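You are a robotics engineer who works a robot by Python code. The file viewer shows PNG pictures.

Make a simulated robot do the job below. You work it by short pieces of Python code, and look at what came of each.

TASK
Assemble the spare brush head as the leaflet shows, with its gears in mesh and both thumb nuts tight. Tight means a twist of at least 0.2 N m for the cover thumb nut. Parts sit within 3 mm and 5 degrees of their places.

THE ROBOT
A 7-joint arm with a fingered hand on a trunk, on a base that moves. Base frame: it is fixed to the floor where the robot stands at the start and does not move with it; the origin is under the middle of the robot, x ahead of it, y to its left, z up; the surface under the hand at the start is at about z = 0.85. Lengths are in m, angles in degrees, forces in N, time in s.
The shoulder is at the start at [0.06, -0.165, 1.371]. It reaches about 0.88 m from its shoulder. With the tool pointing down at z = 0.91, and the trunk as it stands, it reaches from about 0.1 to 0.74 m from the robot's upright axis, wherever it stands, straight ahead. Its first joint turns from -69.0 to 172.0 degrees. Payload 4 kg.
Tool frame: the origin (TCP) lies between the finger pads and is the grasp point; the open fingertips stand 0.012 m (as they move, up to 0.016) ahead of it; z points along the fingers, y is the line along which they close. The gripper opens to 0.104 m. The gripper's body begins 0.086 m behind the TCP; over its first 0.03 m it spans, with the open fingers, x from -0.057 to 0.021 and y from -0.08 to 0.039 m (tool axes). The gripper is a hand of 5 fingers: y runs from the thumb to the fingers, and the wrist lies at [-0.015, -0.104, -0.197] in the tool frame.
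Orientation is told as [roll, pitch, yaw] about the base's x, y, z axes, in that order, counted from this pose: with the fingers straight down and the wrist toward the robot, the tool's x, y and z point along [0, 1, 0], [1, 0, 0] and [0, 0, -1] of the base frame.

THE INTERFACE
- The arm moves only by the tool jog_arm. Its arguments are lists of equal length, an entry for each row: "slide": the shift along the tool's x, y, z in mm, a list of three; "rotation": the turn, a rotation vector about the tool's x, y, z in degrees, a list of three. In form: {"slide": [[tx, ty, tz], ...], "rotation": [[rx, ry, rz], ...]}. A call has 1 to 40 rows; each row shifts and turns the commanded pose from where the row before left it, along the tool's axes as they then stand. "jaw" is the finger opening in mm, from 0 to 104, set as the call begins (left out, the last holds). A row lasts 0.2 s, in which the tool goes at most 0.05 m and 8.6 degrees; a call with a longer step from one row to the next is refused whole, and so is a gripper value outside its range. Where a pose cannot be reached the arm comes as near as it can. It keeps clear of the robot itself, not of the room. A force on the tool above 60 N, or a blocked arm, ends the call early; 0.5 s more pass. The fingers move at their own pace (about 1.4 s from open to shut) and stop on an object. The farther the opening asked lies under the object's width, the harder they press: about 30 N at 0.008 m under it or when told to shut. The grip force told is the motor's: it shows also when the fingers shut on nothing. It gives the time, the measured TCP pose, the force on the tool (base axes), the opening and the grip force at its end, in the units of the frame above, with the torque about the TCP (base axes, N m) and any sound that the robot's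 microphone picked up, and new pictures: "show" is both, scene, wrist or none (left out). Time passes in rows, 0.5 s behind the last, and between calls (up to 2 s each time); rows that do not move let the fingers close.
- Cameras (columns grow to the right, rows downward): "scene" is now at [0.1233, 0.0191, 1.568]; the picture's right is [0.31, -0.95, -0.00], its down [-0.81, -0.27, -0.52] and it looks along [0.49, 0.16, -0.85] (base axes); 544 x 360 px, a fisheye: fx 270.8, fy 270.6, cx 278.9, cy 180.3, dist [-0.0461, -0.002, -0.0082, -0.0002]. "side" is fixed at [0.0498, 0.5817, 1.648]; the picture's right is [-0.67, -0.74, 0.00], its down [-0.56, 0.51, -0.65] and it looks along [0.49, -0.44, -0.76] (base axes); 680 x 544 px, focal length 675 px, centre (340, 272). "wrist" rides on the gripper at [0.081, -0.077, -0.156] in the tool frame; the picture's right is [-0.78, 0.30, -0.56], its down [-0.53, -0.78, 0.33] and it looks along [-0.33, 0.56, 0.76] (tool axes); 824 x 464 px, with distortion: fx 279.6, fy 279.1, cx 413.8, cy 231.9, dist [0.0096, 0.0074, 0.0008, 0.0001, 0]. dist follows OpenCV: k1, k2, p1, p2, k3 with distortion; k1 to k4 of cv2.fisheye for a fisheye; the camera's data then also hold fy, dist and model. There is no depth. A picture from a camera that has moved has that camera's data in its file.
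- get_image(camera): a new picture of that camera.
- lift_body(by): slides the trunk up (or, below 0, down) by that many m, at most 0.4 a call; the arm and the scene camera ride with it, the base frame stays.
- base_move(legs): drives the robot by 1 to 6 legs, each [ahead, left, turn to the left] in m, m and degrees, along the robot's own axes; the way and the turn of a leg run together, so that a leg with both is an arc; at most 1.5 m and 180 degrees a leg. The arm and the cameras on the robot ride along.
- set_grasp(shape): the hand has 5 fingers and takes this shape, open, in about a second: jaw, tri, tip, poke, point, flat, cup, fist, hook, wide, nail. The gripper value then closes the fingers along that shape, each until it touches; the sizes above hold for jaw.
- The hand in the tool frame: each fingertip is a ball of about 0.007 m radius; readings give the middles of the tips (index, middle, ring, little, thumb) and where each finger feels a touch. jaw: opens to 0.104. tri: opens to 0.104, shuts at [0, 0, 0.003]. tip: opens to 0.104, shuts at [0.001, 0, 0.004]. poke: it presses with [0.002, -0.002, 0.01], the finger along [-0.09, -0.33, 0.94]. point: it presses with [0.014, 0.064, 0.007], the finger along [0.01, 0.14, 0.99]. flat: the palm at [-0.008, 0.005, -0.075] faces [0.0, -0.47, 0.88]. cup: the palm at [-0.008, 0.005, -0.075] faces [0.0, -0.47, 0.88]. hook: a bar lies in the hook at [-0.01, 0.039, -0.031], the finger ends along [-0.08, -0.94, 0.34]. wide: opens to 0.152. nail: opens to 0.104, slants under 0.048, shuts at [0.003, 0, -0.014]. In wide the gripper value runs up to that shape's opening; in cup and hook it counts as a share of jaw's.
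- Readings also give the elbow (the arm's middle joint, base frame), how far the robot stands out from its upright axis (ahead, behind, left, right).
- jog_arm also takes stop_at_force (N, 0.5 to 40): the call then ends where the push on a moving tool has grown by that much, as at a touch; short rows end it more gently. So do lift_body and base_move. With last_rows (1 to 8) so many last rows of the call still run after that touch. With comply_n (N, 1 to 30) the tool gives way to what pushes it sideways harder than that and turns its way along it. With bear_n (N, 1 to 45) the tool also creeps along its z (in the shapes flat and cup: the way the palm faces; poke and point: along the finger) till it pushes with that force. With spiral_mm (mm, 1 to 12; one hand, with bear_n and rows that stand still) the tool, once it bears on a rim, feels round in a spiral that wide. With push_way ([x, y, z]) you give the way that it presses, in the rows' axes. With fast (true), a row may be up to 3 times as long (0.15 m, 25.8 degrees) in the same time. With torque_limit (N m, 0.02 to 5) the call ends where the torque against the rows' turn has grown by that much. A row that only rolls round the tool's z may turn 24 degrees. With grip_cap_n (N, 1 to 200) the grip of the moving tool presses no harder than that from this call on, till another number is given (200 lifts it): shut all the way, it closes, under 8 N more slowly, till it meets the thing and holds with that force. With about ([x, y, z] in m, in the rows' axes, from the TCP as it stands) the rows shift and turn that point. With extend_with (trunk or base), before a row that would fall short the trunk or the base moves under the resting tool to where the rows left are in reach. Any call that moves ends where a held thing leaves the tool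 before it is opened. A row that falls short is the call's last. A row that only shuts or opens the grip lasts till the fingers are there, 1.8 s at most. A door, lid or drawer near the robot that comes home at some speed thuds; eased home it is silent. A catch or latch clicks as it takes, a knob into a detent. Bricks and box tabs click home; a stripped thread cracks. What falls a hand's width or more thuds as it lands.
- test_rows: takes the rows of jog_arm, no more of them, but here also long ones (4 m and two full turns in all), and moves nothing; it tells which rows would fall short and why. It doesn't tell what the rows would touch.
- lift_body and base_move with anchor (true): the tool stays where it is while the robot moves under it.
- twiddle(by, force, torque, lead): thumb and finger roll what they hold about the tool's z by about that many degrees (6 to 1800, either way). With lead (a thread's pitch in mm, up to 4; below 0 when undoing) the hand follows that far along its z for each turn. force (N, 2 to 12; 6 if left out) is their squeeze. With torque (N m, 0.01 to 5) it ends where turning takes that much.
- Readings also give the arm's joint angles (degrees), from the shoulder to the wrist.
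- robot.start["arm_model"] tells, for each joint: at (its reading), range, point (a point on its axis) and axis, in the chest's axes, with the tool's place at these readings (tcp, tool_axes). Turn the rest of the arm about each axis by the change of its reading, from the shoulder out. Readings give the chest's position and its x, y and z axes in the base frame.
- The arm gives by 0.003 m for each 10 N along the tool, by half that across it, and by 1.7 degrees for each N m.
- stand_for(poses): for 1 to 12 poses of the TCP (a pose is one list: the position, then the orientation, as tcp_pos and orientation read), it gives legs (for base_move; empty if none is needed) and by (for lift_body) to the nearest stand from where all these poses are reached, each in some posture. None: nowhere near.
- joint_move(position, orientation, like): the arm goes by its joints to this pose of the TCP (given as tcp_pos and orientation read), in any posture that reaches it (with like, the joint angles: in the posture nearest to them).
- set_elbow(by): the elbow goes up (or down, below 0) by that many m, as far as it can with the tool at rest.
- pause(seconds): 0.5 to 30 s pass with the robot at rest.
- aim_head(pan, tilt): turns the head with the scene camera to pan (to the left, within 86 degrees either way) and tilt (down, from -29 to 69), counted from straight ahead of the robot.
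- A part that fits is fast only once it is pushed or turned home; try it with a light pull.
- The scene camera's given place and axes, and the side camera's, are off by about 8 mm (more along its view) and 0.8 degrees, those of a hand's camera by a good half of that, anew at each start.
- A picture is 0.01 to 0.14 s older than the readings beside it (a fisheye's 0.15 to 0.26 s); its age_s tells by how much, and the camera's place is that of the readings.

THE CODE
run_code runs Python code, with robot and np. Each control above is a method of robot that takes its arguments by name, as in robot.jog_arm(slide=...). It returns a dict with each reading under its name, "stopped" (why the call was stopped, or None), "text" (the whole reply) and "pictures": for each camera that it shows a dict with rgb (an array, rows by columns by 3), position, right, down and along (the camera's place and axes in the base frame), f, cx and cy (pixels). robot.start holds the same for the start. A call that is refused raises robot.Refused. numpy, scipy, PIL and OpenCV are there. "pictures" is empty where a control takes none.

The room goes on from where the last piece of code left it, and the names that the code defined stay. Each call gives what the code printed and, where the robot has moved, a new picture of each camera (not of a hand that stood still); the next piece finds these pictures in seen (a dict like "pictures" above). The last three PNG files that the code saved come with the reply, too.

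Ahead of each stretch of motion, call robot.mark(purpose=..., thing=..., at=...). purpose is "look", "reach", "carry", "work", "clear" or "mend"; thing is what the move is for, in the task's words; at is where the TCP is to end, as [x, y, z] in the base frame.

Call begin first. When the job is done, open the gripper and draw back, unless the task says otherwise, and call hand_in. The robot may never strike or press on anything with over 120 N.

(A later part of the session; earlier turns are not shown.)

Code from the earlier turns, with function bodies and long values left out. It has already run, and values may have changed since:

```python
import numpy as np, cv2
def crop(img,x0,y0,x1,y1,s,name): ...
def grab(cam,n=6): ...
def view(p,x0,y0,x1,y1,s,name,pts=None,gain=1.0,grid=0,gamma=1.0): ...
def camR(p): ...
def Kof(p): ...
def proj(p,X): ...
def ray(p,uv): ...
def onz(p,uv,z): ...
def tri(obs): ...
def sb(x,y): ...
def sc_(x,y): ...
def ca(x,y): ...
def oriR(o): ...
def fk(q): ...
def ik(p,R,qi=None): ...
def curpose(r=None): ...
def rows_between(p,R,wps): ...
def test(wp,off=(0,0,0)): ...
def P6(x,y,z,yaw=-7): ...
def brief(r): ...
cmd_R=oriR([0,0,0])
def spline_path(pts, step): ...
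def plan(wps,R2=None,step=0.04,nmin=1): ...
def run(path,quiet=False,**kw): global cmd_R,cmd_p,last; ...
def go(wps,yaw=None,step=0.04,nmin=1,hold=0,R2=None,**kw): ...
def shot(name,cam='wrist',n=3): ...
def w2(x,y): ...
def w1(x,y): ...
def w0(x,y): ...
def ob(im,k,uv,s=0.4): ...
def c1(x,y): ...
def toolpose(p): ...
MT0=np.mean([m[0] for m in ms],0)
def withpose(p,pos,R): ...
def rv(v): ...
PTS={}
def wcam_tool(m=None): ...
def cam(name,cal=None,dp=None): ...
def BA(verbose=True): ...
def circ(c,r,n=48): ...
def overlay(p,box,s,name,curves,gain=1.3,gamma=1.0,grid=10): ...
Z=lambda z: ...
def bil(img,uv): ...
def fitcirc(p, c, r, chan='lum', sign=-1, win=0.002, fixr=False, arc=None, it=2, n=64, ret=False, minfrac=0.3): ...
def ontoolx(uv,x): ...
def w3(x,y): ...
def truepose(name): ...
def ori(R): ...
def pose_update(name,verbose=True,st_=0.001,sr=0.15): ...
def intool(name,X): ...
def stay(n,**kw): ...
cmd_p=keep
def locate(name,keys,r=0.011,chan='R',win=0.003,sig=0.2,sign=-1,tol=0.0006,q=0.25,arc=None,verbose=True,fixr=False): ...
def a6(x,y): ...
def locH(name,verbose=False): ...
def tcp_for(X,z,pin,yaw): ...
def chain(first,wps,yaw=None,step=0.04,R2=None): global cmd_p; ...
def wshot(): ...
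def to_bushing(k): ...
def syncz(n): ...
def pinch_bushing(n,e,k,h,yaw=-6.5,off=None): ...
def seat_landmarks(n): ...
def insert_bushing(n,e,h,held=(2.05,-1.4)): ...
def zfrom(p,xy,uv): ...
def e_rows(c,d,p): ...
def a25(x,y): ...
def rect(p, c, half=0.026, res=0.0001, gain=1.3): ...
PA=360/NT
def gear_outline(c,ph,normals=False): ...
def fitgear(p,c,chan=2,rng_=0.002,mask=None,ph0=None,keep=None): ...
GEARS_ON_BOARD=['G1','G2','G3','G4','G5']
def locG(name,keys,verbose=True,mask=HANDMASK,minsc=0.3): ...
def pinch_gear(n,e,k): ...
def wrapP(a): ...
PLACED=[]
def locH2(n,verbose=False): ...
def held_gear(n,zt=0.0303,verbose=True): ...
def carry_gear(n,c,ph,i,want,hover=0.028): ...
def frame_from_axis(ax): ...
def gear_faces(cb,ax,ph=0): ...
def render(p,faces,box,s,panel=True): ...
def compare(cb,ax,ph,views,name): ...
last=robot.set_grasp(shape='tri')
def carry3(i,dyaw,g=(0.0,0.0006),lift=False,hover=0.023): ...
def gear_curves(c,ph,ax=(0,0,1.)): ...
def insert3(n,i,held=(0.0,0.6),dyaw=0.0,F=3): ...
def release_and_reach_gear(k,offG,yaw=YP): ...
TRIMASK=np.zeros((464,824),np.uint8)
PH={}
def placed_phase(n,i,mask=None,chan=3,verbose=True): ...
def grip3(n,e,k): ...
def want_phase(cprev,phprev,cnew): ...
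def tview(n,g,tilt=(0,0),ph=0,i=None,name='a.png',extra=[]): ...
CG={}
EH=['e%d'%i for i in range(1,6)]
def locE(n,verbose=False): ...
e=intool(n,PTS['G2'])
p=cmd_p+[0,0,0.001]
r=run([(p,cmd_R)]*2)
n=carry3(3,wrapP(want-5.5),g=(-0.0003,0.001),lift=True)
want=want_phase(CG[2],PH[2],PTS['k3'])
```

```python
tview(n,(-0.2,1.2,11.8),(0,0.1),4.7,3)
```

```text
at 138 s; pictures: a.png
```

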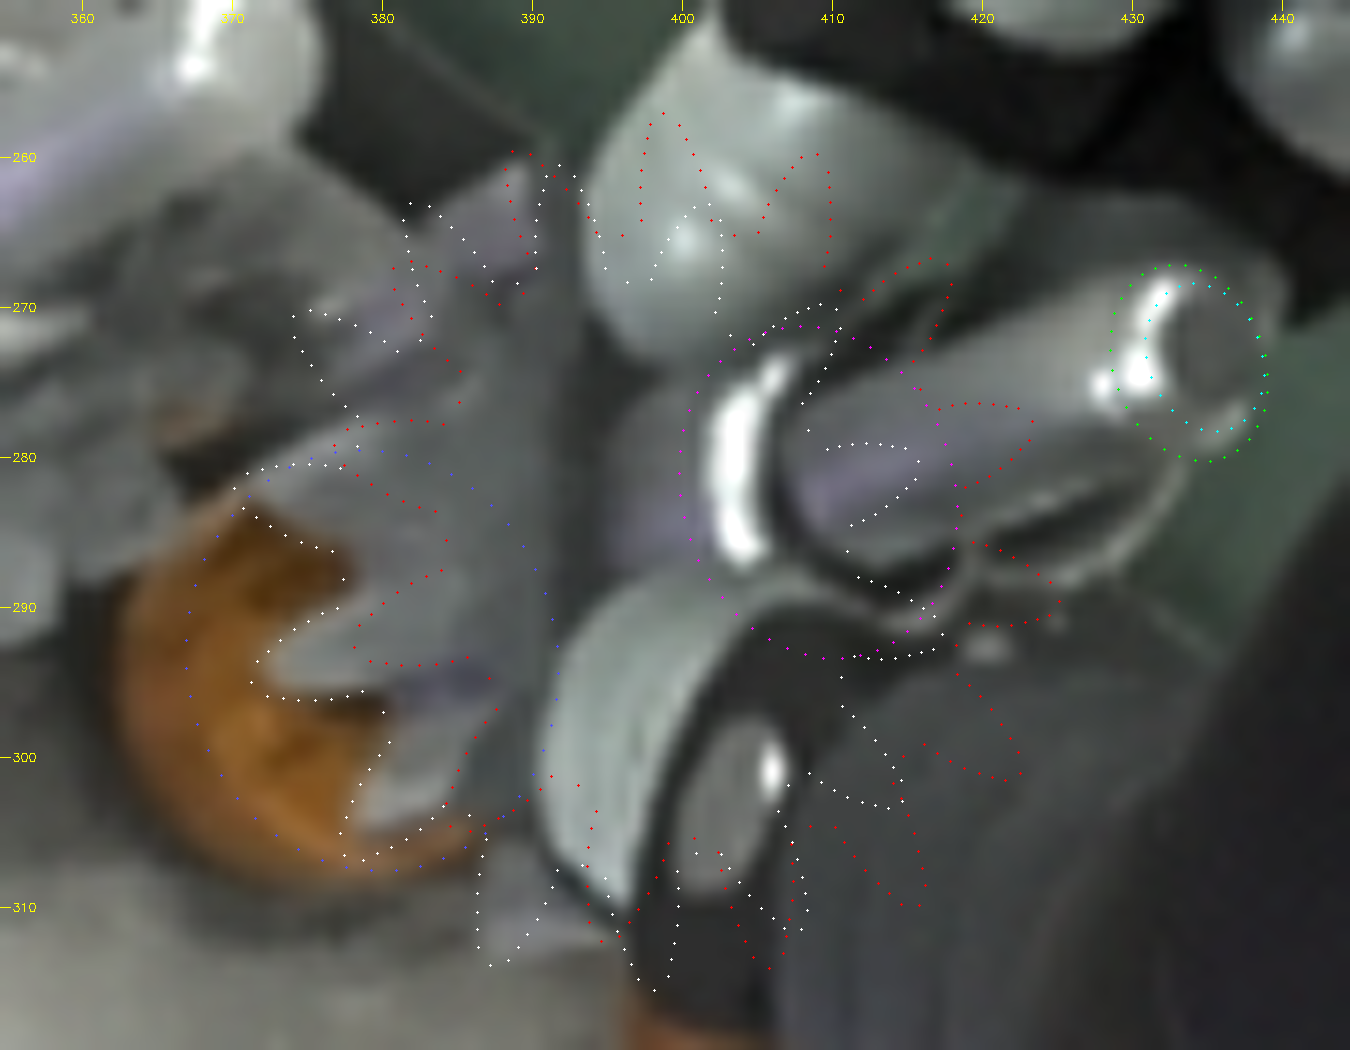

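```python
n,e=insert3(n,3,held=(-0.3,1.1),dyaw=5.0)
for i in (1,2): CG[i],PH[i],sc=placed_phase(n,i,mask=TRIMASK)
overlay(cam(n),(320,220,450,325),10,'a.png',gear_curves(PTS['k3']+Z(.0105),9.6)+[gear_outline(CG[2],PH[2])],gain=2)
assert e[2]<23.5
PLACED.append('P3')
n,e=release_and_reach_gear('G1',np.array([-0.003,0.0015,0.001]))
locE(n,True); pose_update(n); e=intool(n,PTS['G1']); print(e)
shot('Sx','side',4)
for i in (1,2,3): CG[i],PH[i],sc=placed_phase('Sx',i)
overlay(cam('Sx'),(445,275,540,350),10,'b.png',[gear_outline(CG[i],PH[i]) for i in (1,2,3)],gain=1.8)
overlay(cam(n),(355,240,450,325),10,'c.png',gear_curves(PTS['G1'],7.0),gain=2)
```

```text
stopped in row 7: th [0.3396, 0.0106, 0.9026] [-0.3, -0.2, 0.1] 0.0074 [[0.005, 0.006, 0.0042], [-0.0054, 0.0061, 0.0039], None, None, [0.0009, -0.0066, 0.0023]]
W41 dp [ 0.04 -0.01 -0.07] [0.3 0.2 0.7] res 0.1 true [339.9  10.8 903.3] [ 0.24 -0.01  5.13] true-cmd [-2.   2.7  0.9]
bushing in tool [-1.186   0.8336 22.3759]
W41 gear 1 [1.24 0.19] phase 2.3 score 0.8
W41 gear 2 [ 0.02 -0.53] phase -7.4 score 0.52
stopped=None | clock=147.2 | tcp_pos=[0.5737, 0.3785, 0.8949] | orientation=[0.0, 0.4, -3.2] | wrist_force=[0.4, 0.4, 0.7] | torque=[-0.04, 0.0, -0.05] | gripper_width=0.0231 | finger_force=0.1
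    {"joints allow a turn about the tool's z of": [40.0, -60.0]}
    read-cmd mm [-3.3  0.9 -0.6]
W42 G1 [-0.78 -0.54] phase 5.5 score 0.2
W42 dp [ 0. -0.  0.] [0.7 0.5 0. ] res 0.04 true [574.4 379.  894.9] [ 0.   0.4 -3.2] true-cmd [-2.5  1.4 -0.6]
gear in tool [-0.4747  0.1211 13.5785]
W42 e1 [-0.02 -0.41] 7.7 0.13 64 
W42 e2 [ 0.23 -0.63] 7.41 0.09 64 
W42 dp [ 0.04 -0.06 -0.16] [ 0.7  0.6 -0. ] res 0.27 true [574.4 379.1 894.9] [ 0.05  0.34 -3.36] true-cmd [-2.6  1.6 -0.6]
[-0.5911  0.1677 13.5421]
Sx gear 1 [1.54 0.01] phase 2.9 score 0.4
Sx gear 2 [ 0.22 -1.02] phase -7.0 score 0.35
Sx gear 3 [ 0.52 -0.47] phase 10.6 score 0.34
at 147 s; pictures: scene, wrist, side, a.png, b.png, c.png
```

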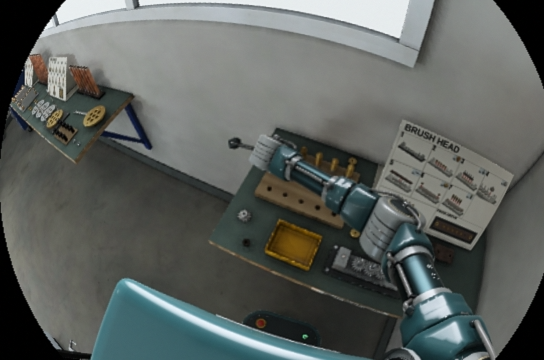

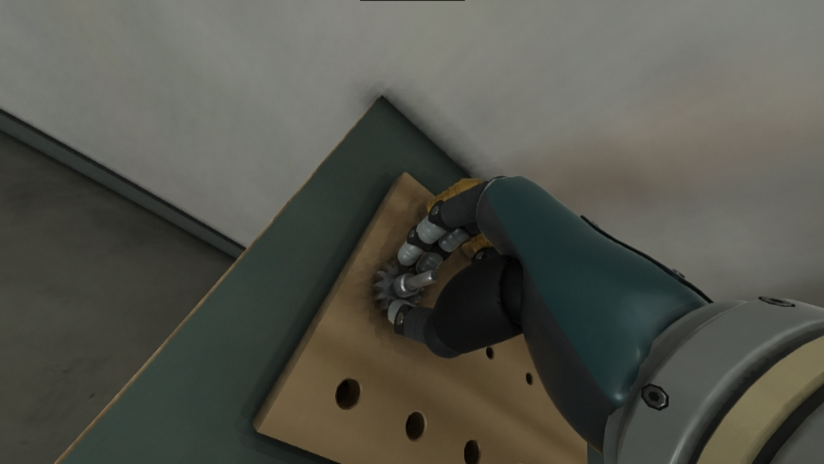

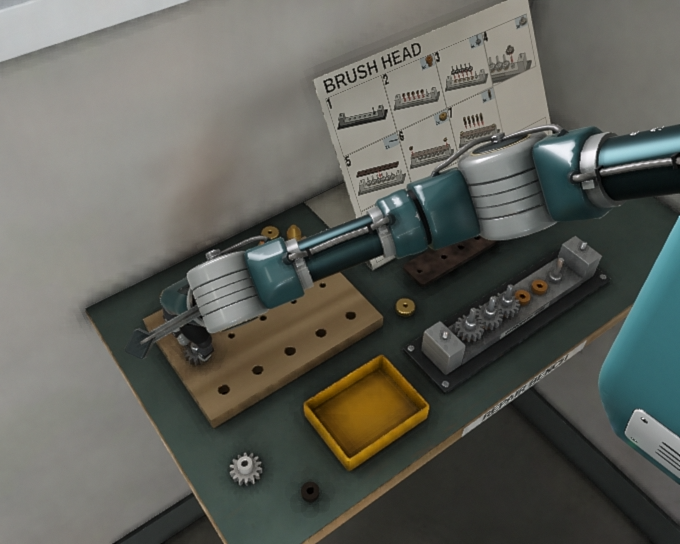

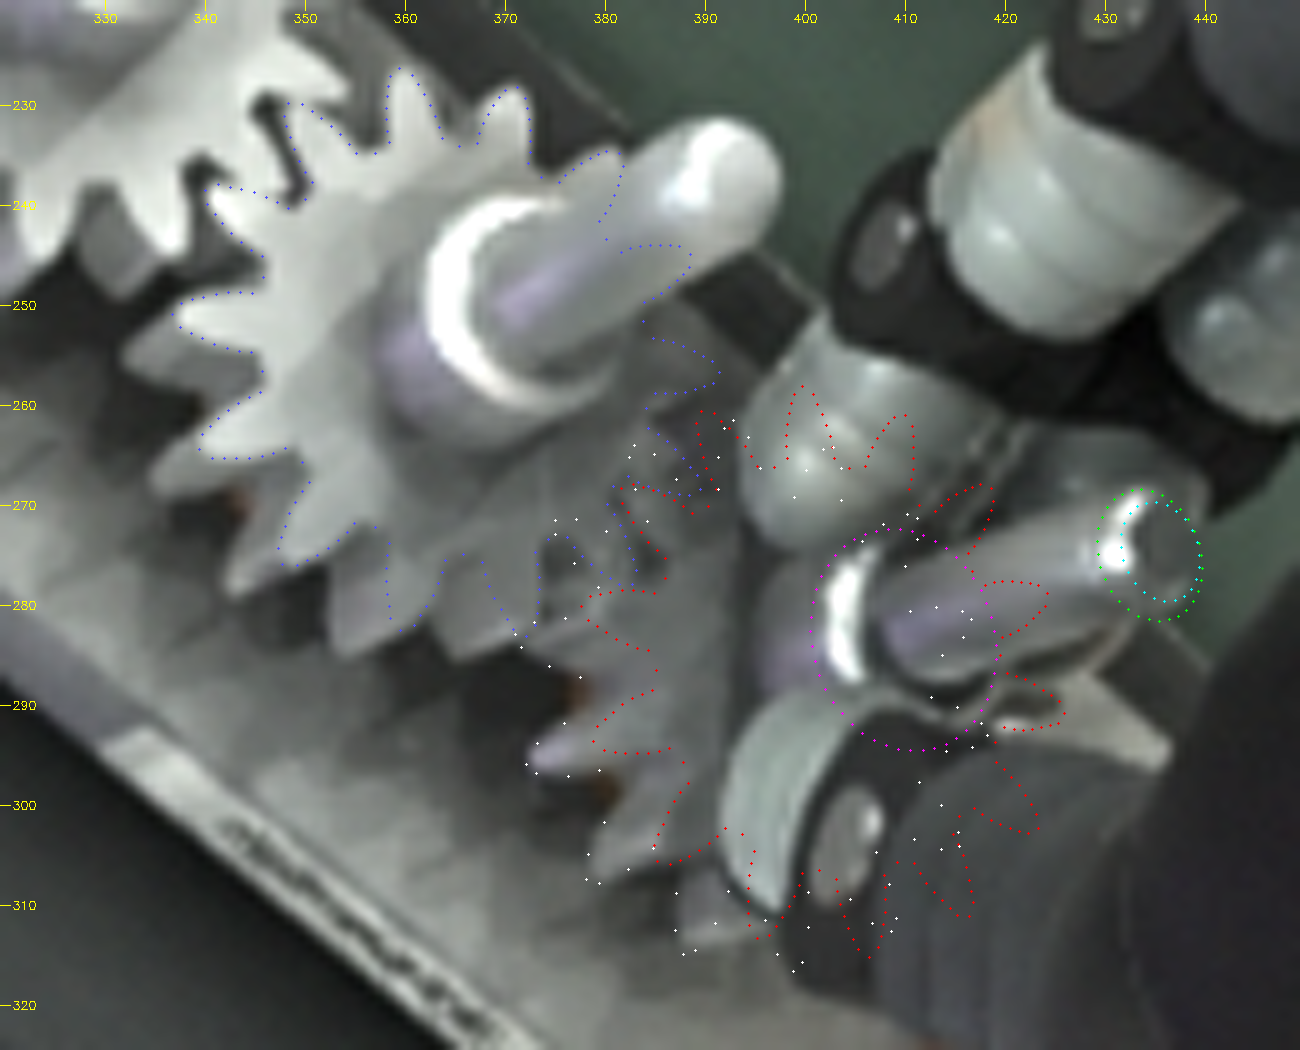

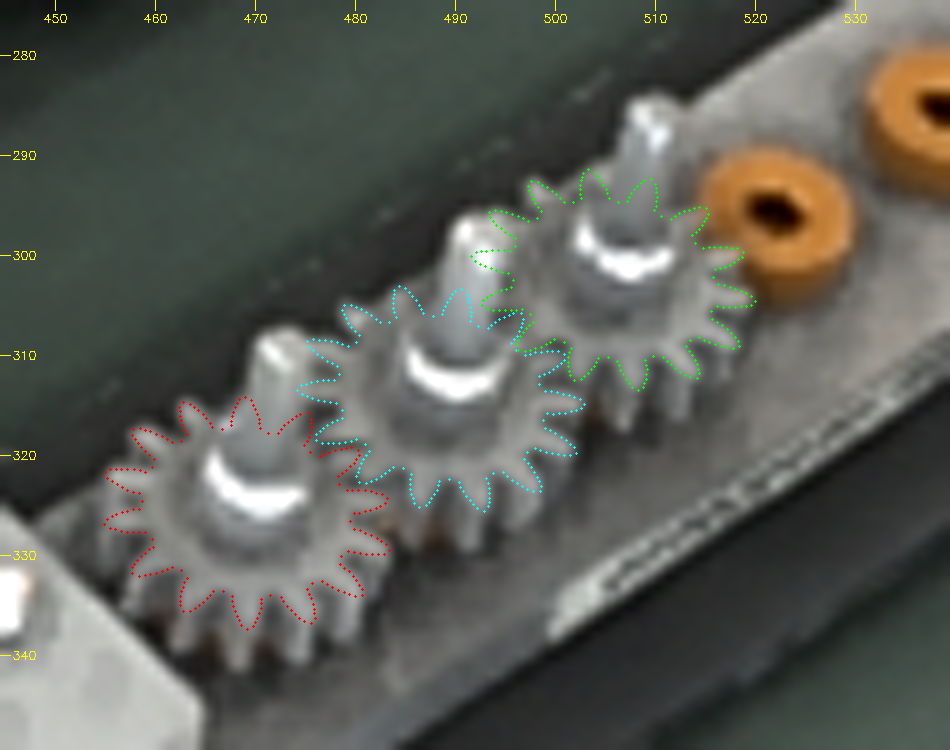

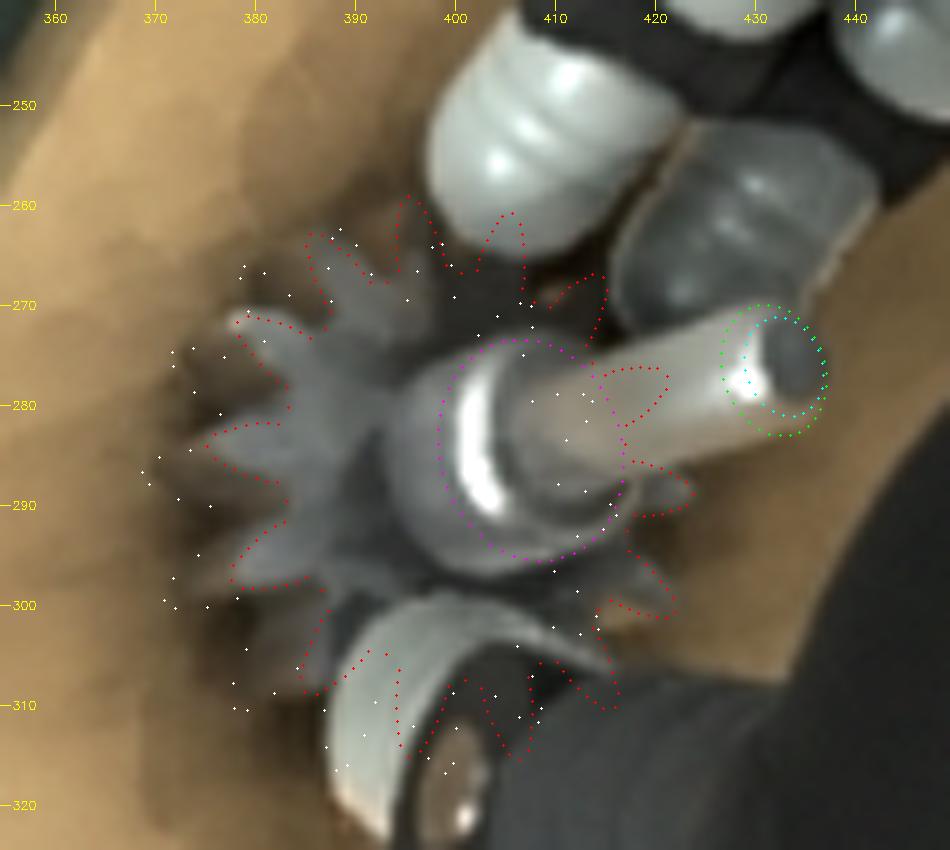

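```python
def grip3(n,e,k,zt=12.1):
    syncz(n); t,R=truepose(n)
    d=R@np.array([e[0]+0.2,e[1]-0.9,0])/1000; d[2]=-(e[2]-zt)/1000
    p=cmd_p+d
    r=run([(p,cmd_R)]*3,jaw=0,grip_cap_n=8); 
    tc=r.get('touch'); assert tc and tc[0] and tc[1] and tc[4]
    if k: GEARS_ON_BOARD.remove(k)
grip3(n,e,'G1')
want=want_phase(CG[3],PH[3]-0.4,PTS['k4']); print('want',want)
OFF_H=np.array([-0.0022,0.002,0.0])
dy=wrapP(want-5.8); dy=dy-PA if dy>6 else dy
n=carry3(4,dy,g=(-0.0002,0.0012),lift=True)
for i in (1,2,3): CG[i],PH[i],sc=placed_phase(n,i,mask=TRIMASK)
want=want_phase(CG[3],PH[3],PTS['k4']); print('want',want,'yaw',ori(cmd_R))
print(fitcirc(cam(n),PTS['k4']-Z(0.008),0.011,'RB',-1,win=0.002,arc=[(60,200)],fixr=True),PTS['k4'])
tview(n,(-0.2,1.2,12.0),(0,0.0),want,4)
```

```text
stopped=None | clock=148.3 | tcp_pos=[0.5746, 0.379, 0.8937] | orientation=[0.0, 0.4, -3.2] | wrist_force=[-1.0, -0.7, 1.4] | torque=[-0.03, -0.02, -0.03] | gripper_width=0.0097 | finger_force=8.2
    {'mean force': [-0.03, 0.11, 0.76], 'touch': [[0.0052, 0.0081, 0.0055], [-0.005, 0.0059, 0.0032], None, None, [0.001, -0.0091, 0.0052]], "joints allow a turn about the tool's z of": [40.0, -60.0]}
    read-cmd mm [-1.6  1.8  0.3]
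want -11.105019164060582
stopped=None | clock=154.4 | tcp_pos=[0.3349, -0.0264, 0.9268] | orientation=[-0.1, 0.1, -20.4] | wrist_force=[-0.6, 0.6, -0.8] | torque=[0.01, 0.02, -0.01] | gripper_width=0.0076 | finger_force=8.1
    {'touch': [[0.0061, 0.0072, 0.0038], [-0.0046, 0.006, 0.004], None, None, [0.0004, -0.0061, 0.0028]], "joints allow a turn about the tool's z of": [80.0, -60.0]}
    read-cmd mm [-3.4  0.7  0.9]
[[0.0081, 0.0115, 0.0037], [-0.0093, 0.0089, 0.0041], [-0.0249, -0.0054, -0.0654], [-0.0377, -0.0057, -0.071], [-0.001, -0.0115, 0.0029]]
W43 dp [ 0.03 -0.02  0.01] [0.3 0.6 0.3] res 0.04 true [335.2 -25.8 927.1] [ -0.07   0.09 -20.39] true-cmd [-3.2  1.3  1.2]
bushing in tool [ 0.8557  1.9287 46.1827]
W43 gear 1 [0.76 0.15] phase 2.2 score 0.87
W43 gear 2 [-0.41 -0.7 ] phase -7.1 score 0.69
W43 gear 3 [-0.19 -0.46] phase 10.1 score 0.44
want -8.691594380198598 yaw [  0.      0.    -20.405]
(array([ 0.3366, -0.0259,  0.8729]), 0.011, 0.19410944484445428, 25) [ 0.3372 -0.0257  0.8809]
at 154 s; pictures: scene, wrist, side, a.png
```

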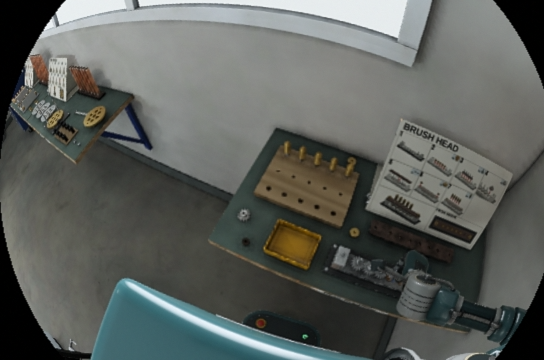

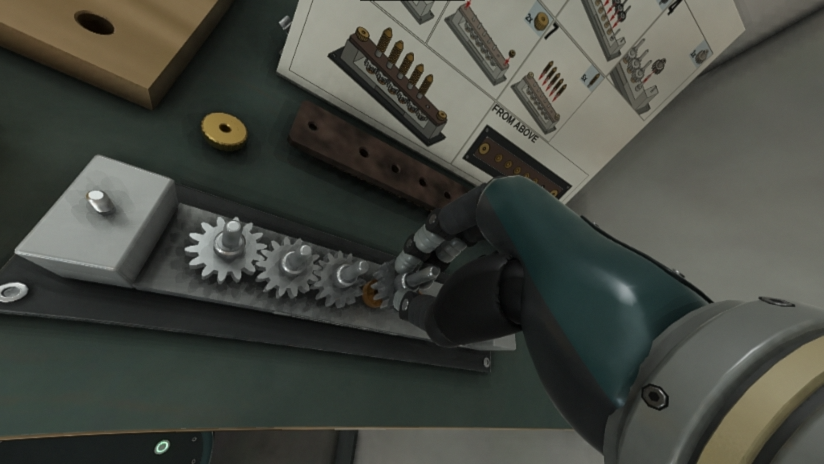

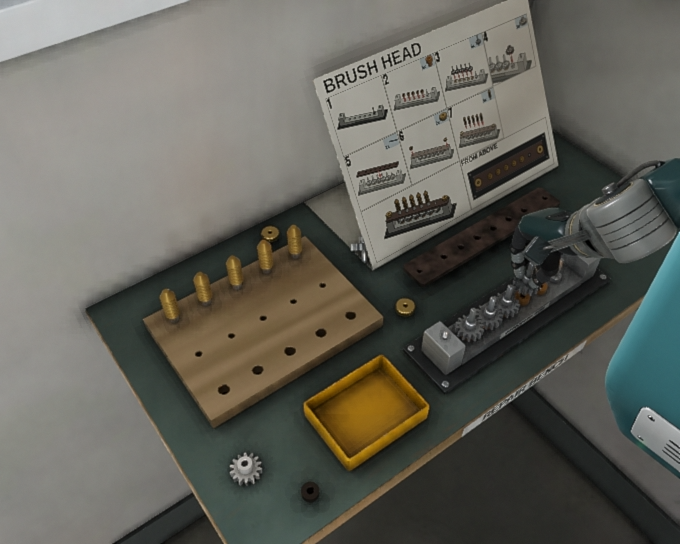

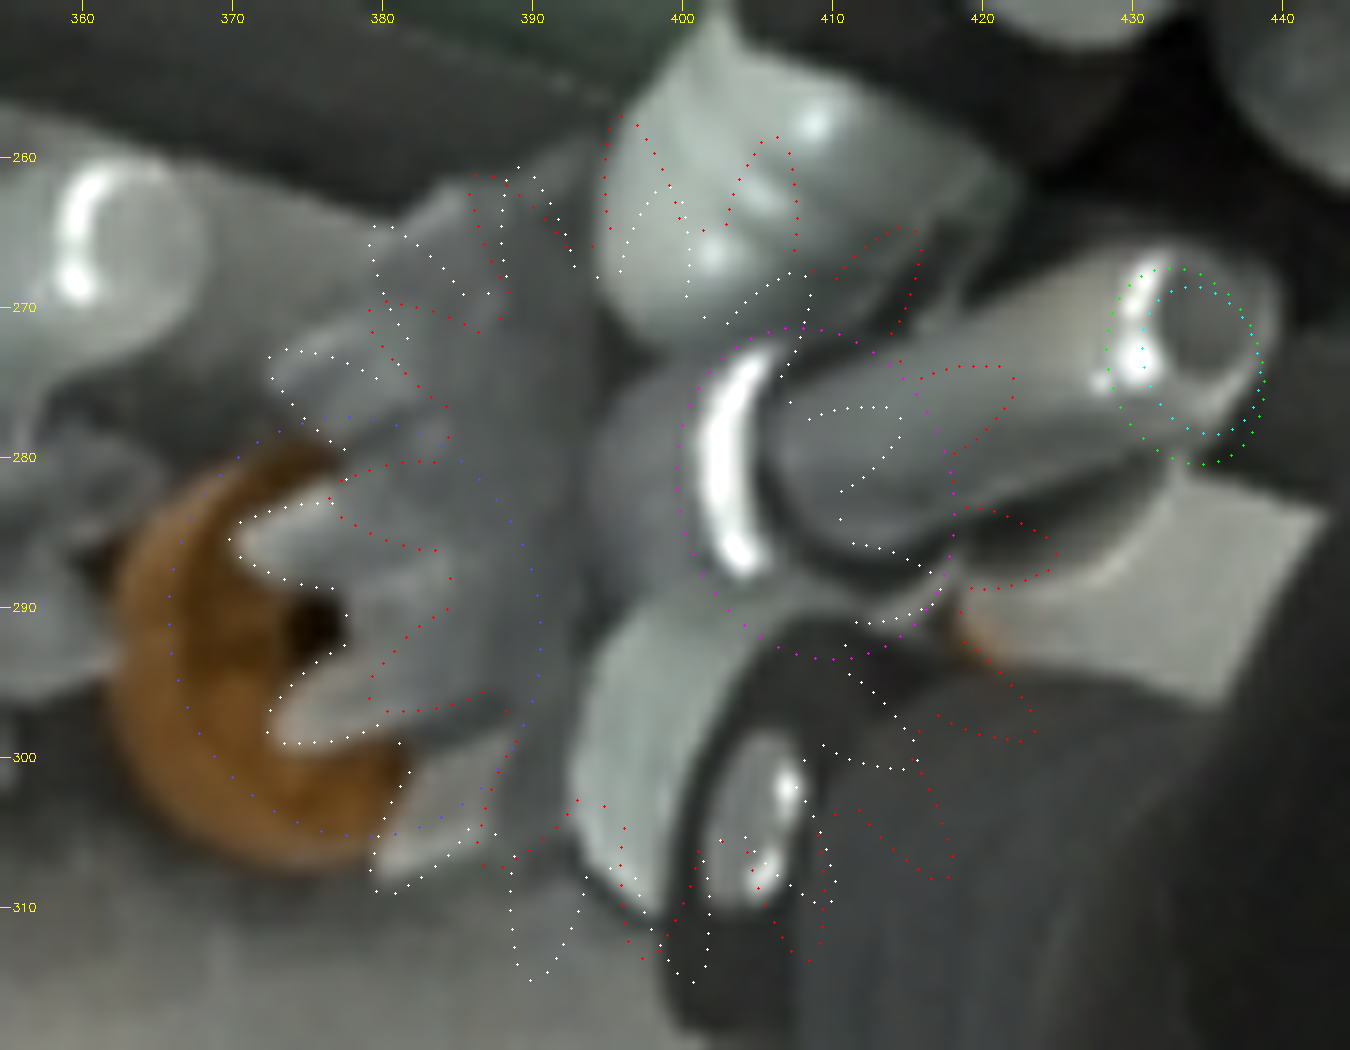

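```python
for i in (1,2):
    PTS['P%d'%i]=PTS['k%d'%i]+Z(.010)+np.array([[1.3,0.1,0],[0.1,-0.6,0]][i-1])/1000; ob(n,'P%d'%i,proj(cam(n),CG[i])[0],0.3)
pose_update(n); print(intool(n,PTS['k4']))
n,e=insert3(n,4,held=(0.1,0.7),dyaw=-2.2)
for i in (1,2,3): CG[i],PH[i],sc=placed_phase(n,i,mask=TRIMASK)
overlay(cam(n),(320,220,450,325),10,'a.png',gear_curves(PTS['k4']+Z(.0105),-10.5)+[gear_outline(CG[3],PH[3])],gain=2)
```

```text
W43 dp [0.01 0.03 0.04] [ 1.   0.6 -0.2] res 0.16 true [335.9 -25.8 926.6] [ -0.1    0.13 -20.36] true-cmd [-2.4  1.3  0.7]
[ 0.6362  1.287  45.6898]
stopped in row 7: th [0.3366, -0.0257, 0.9024] [-0.8, -0.4, -1.0] 0.0083 [[0.0061, 0.0069, 0.0037], [-0.0037, 0.0061, 0.0059], None, None, [-0.0001, -0.006, 0.0032]]
W44 dp [ 0.03 -0.02  0.  ] [0.5 0.6 0.4] res 0.05 true [337.1 -25.1 902.8] [ -0.06   0.19 -22.7 ] true-cmd [-2.   1.7  0.5]
bushing in tool [-0.4484  0.3828 21.9622]
W44 gear 1 [1.25 0.36] phase 2.1 score 0.87
W44 gear 2 [ 0.11 -0.19] phase -6.9 score 0.7
W44 gear 3 [0.29 0.37] phase 10.2 score 0.39
at 157 s; pictures: scene, wrist, side, a.png
```

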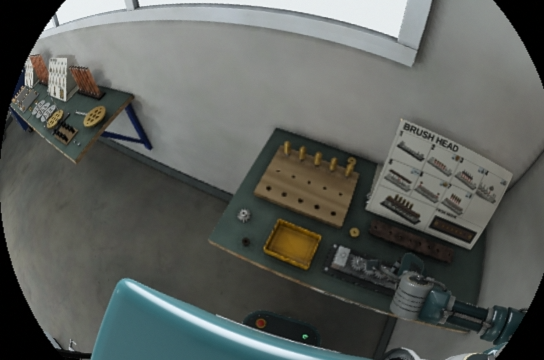

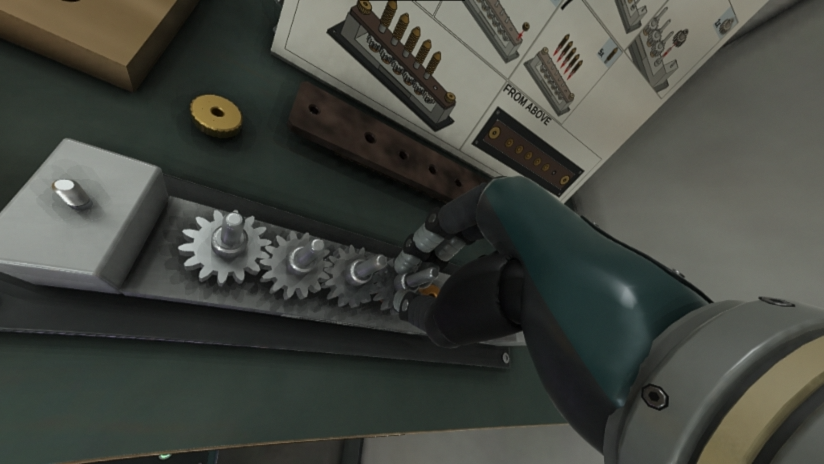

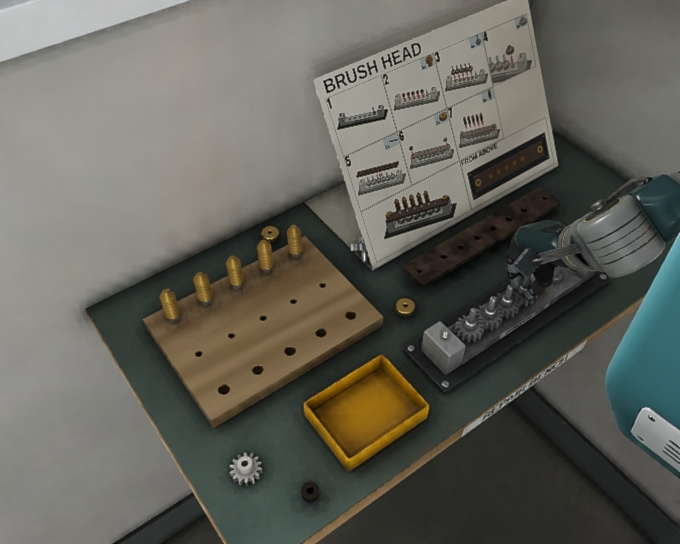

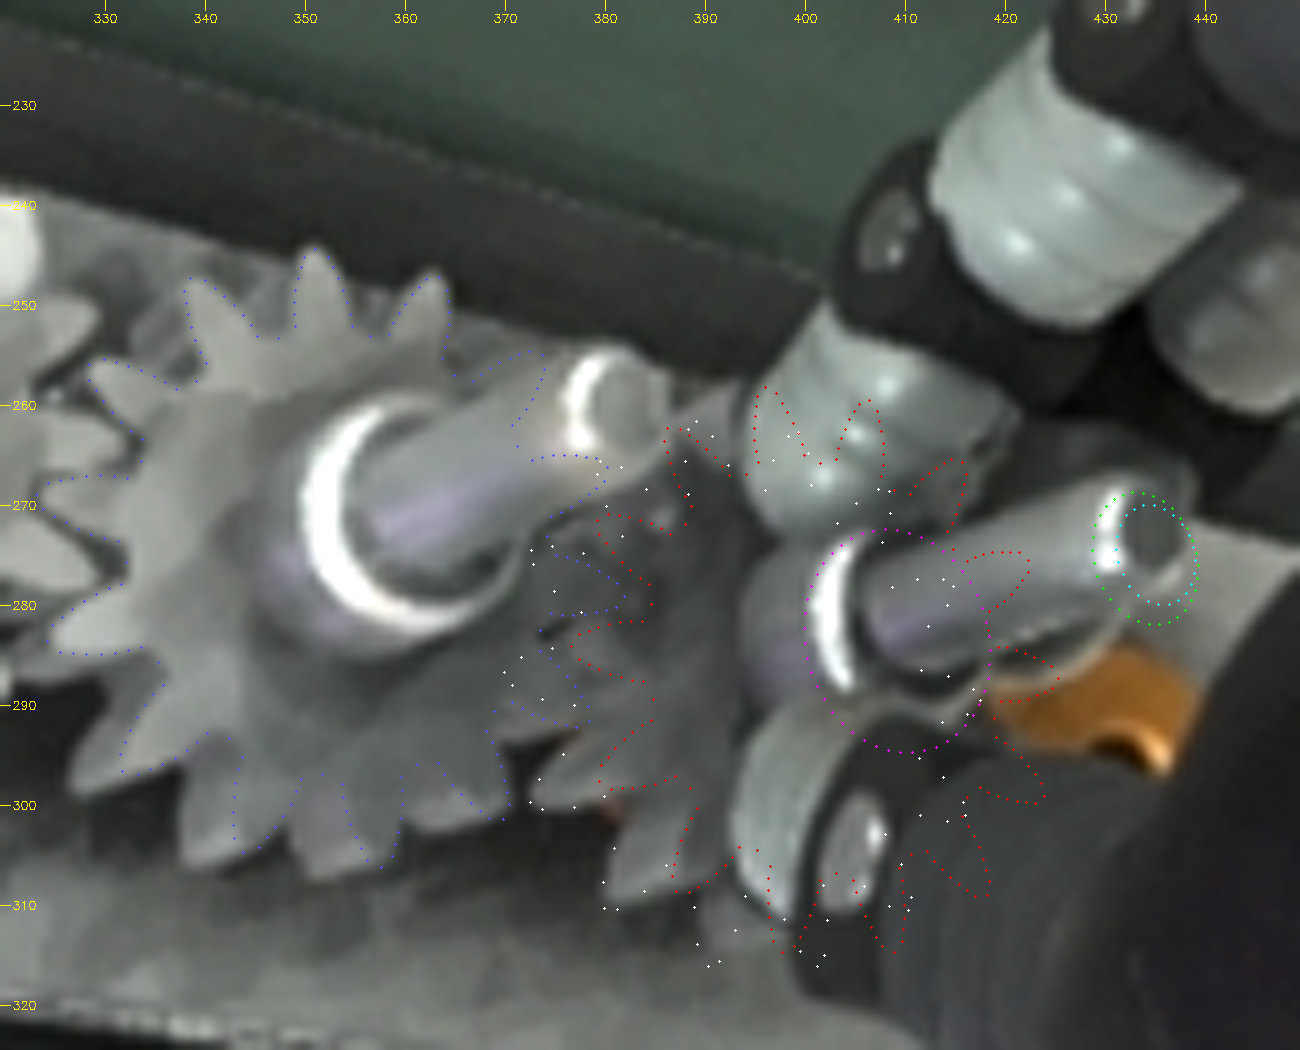

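```python
PLACED.append('P4')
def box_around(p,X,h=25):
    u=proj(p,X)[0]; return (int(u[0])-h,int(u[1])-h,int(u[0])+h,int(u[1])+h)
cb=np.array([.566,.075,.8668]); ax=np.array([.53,-.44,.72])
VW=[(cam(k),box_around(cam(k),cb),10) for k in('W32','W30','Sm')]
compare(cb,ax,0,VW,'a.png')
VW2=[(cam(k),box_around(cam(k),cb),10) for k in('W33','W36','W28')]
compare(cb,ax,0,VW2,'b.png')
```

```text
at 157 s; pictures: a.png, b.png
```

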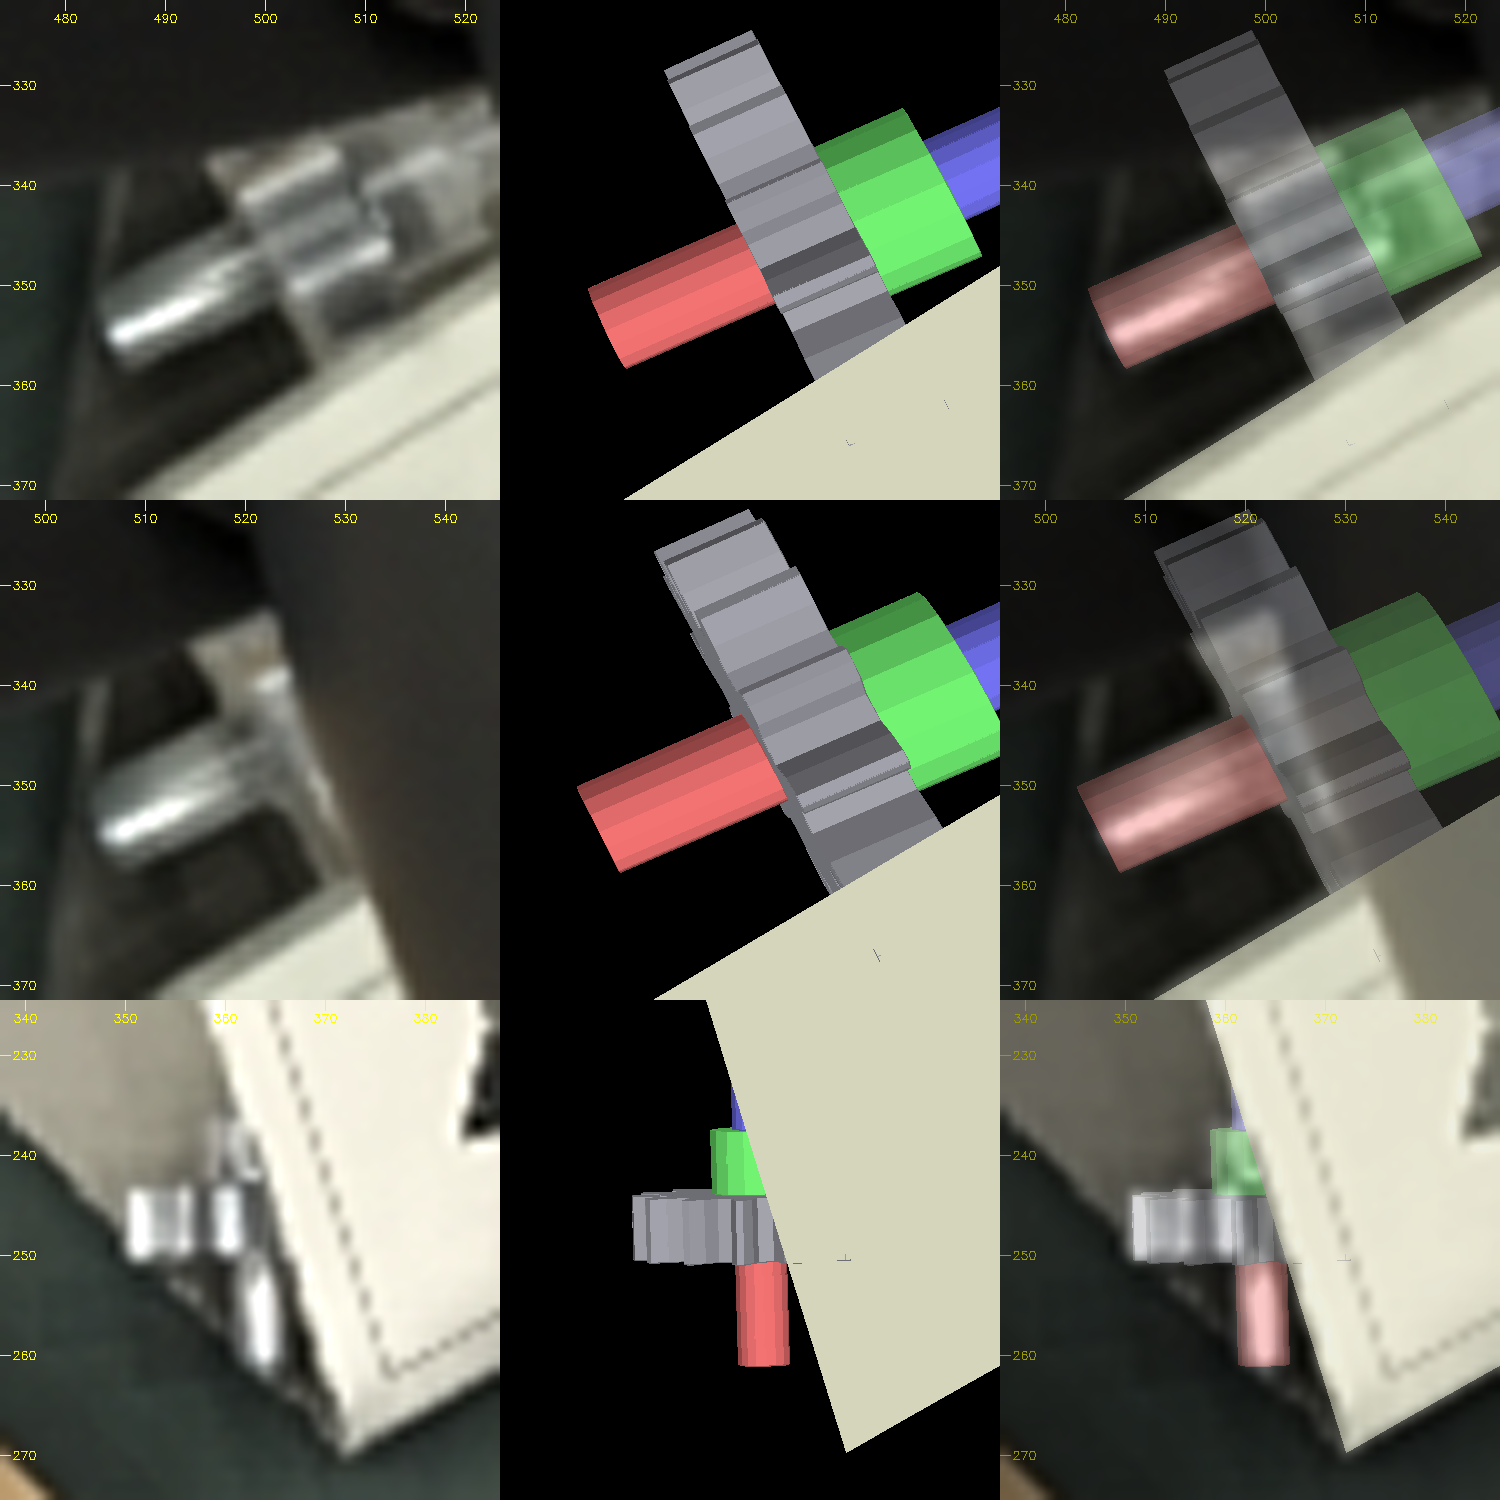

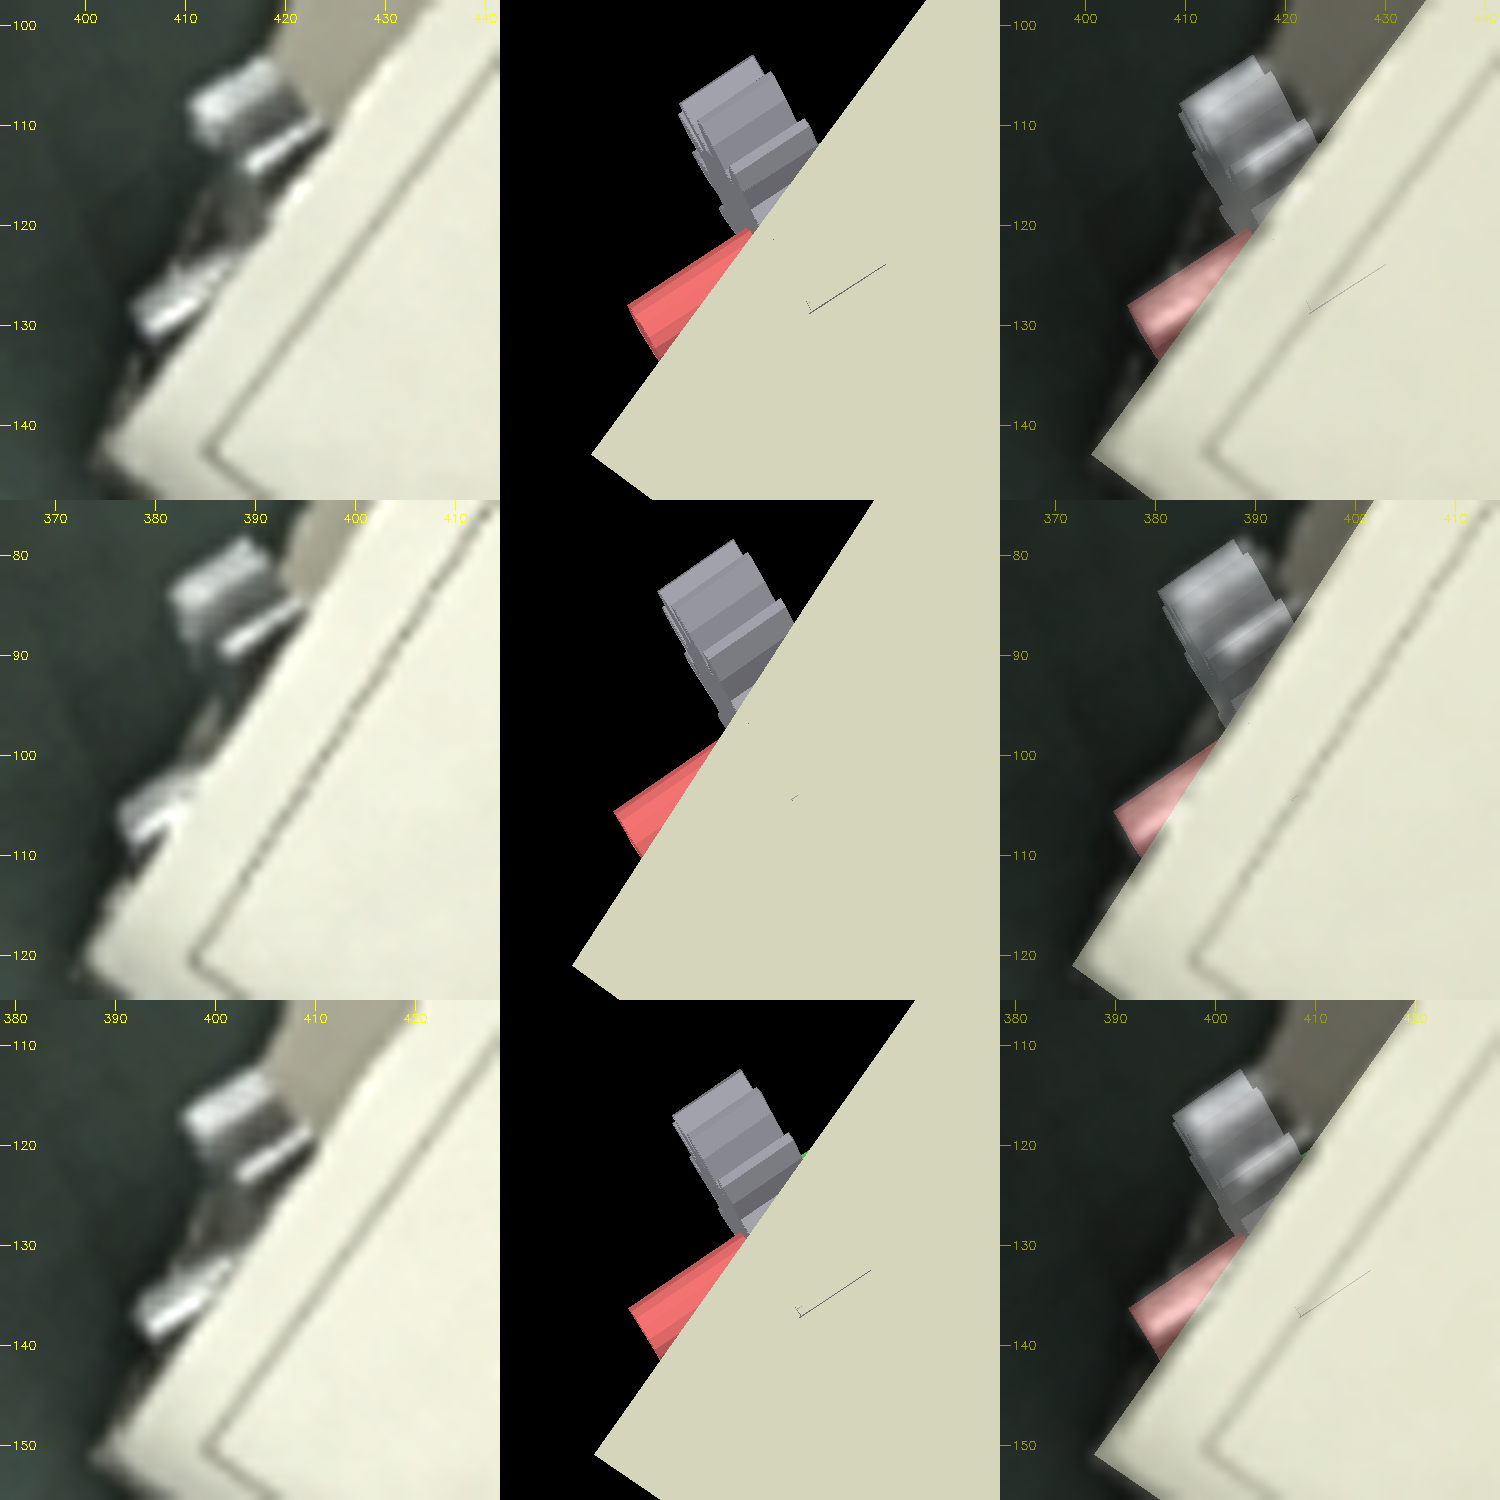

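```python
cb=np.array([.5663,.0746,.8666]); ax=np.array([.53,-.44,.72]); ax/=np.linalg.norm(ax)
EL=np.arcsin(ax[2]); AL0=np.degrees(np.arctan2(ax[1],ax[0])); APEX=cb-ax*(cb[2]-0.8525)/ax[2]; LA=np.linalg.norm(cb-APEX); print(np.degrees(EL),AL0,APEX,LA)
def axis_at(al): return np.array([np.cos(EL)*np.cos(np.radians(al)),np.cos(EL)*np.sin(np.radians(al)),np.sin(EL)])
def grasp_R(axv,spin):
    z=-axv/np.linalg.norm(axv); y=np.cross(axv,[0,0,1.]); y/=np.linalg.norm(y); x=np.cross(y,z)
    return np.c_[x,y,z]@rv([0,0,np.radians(spin)])
def testR(wps):
    sl,ro=rows_between(*curpose(),wps); return robot.test_rows(slide=sl,rotation=ro)['text'].split('fingertips')[0].strip()
up0=(np.array([0.345,-0.02,0.98]),oriR([0,0,-20]))
print('point',testR([up0,(np.array([0.52,0.125,0.96]),oriR([0,0,-45])),(np.array([0.52,0.125,0.889]),oriR([0,0,-45])),(np.array([0.535,0.15,0.865]),oriR([0,0,-45]))]))
for al in (60,90,120,150):
    a=axis_at(al); tcp=APEX+a*(LA+0.010+0.012)
    for spin in (-60,-30,0,30,60):
        R=grasp_R(a,spin); w=tcp+R@np.array([-0.015,-0.104,-0.197]); cpos=tcp+R@MT0
        q,er,el=ik(tcp-[0.002,0.206,1.371],R,np.array([40,25,-70,95,10,-75,70.]))
        print(al,spin,'wrist',np.round(w,2),'cam',np.round(cpos,2),np.round(q),round(er,1),testR([up0,(tcp+a*0.08,R),(tcp,R)])[:60])
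```

```text
46.26704852036755 -39.69907348347431 [0.5559 0.0832 0.8525] 0.019513688660499066
point every row is in reach
60 -60 wrist [0.57 0.18 1.09] cam [0.52 0.24 1.01] [ 61.  14. -89.  58.  49. -77.  16.] 0.0 every row is in reach
60 -30 wrist [0.54 0.23 1.07] cam [0.54 0.27 0.97] [ 61.  10. -95.  57.  36. -86.  49.] 0.0 every row is in reach
60 0 wrist [0.54 0.27 1.04] cam [0.58 0.29 0.94] [ 58.  -1. -98.  42.  28. -97.  73.] 0.0 every row is in reach
60 30 wrist [0.57 0.3  1.  ] cam [0.64 0.28 0.92] [ 53. -19. -83.   7.   8. -96.  90.] 8.7 would fall short: row 2, 3 (row 2: joint 2 at its end (1 is 
60 60 wrist [0.61 0.31 0.97] cam [0.69 0.25 0.92] [  51.  -20.  -33.    7.  -39. -105.  113.] 32.9 would fall short: row 2, 3 (row 2: the arm is stretched; sho
90 -60 wrist [0.52 0.18 1.09] cam [0.45 0.2  1.01] [ 55.  21. -85.  74.  40. -73.  -6.] 0.0 every row is in reach
90 -30 wrist [0.47 0.2  1.07] cam [0.45 0.24 0.97] [ 49.  21. -83.  79.  15. -80.  27.] 0.0 every row is in reach
90 0 wrist [0.45 0.24 1.04] cam [0.48 0.28 0.94] [ 32.  11. -62.  74. -21. -89.  41.] 0.0 every row is in reach
90 30 wrist [0.46 0.28 1.  ] cam [0.53 0.3  0.92] [  41.    5.  -79.   59.  -17. -103.   77.] 0.0 every row is in reach
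90 60 wrist [0.49 0.31 0.97] cam [0.59 0.3  0.92] [  36.  -13.  -49.   31.  -49. -103.   98.] 0.0 every row is in reach
120 -60 wrist [0.47 0.15 1.09] cam [0.4  0.13 1.01] [ 48.  29. -78.  86.  36. -68. -35.] 0.0 every row is in reach
120 -30 wrist [0.43 0.14 1.07] cam [0.38 0.17 0.97] [ 39.  31. -73.  93.  10. -65.  -2.] 0.0 every row is in reach
120 0 wrist [0.39 0.16 1.04] cam [0.39 0.21 0.94] [ 32.  28. -73.  92. -17. -70.  32.] 0.0 every row is in reach
120 30 wrist [0.37 0.2  1.  ] cam [0.42 0.26 0.92] [ 23.  20. -65.  85. -40. -79.  58.] 0.0 every row is in reach
120 60 wrist [0.39 0.25 0.97] cam [0.48 0.28 0.92] [  32.   13.  -79.   72.  -36. -100.   92.] 0.0 every row is in reach
150 -60 wrist [0.45 0.1  1.09] cam [0.4  0.05 1.01] [ 48.  38. -80.  92.  45. -57. -67.] 0.0 every row is in reach
150 -30 wrist [0.41 0.07 1.07] cam [0.36 0.07 0.97] [ 39.  43. -76.  98.  24. -42. -32.] 0.0 every row is in reach
150 0 wrist [0.37 0.07 1.04] cam [0.35 0.11 0.94] [ 27.  42. -69.  99. -11. -38.  13.] 0.0 every row is in reach
150 30 wrist [0.34 0.1  1.  ] cam [0.36 0.17 0.92] [ 23.  38. -71.  96. -41. -51.  58.] 0.0 every row is in reach
150 60 wrist [0.33 0.14 0.97] cam [0.39 0.22 0.92] [ 21.  31. -72.  90. -52. -70.  86.] 0.0 every row is in reach
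at 157 s; pictures: scene, wrist, side
```

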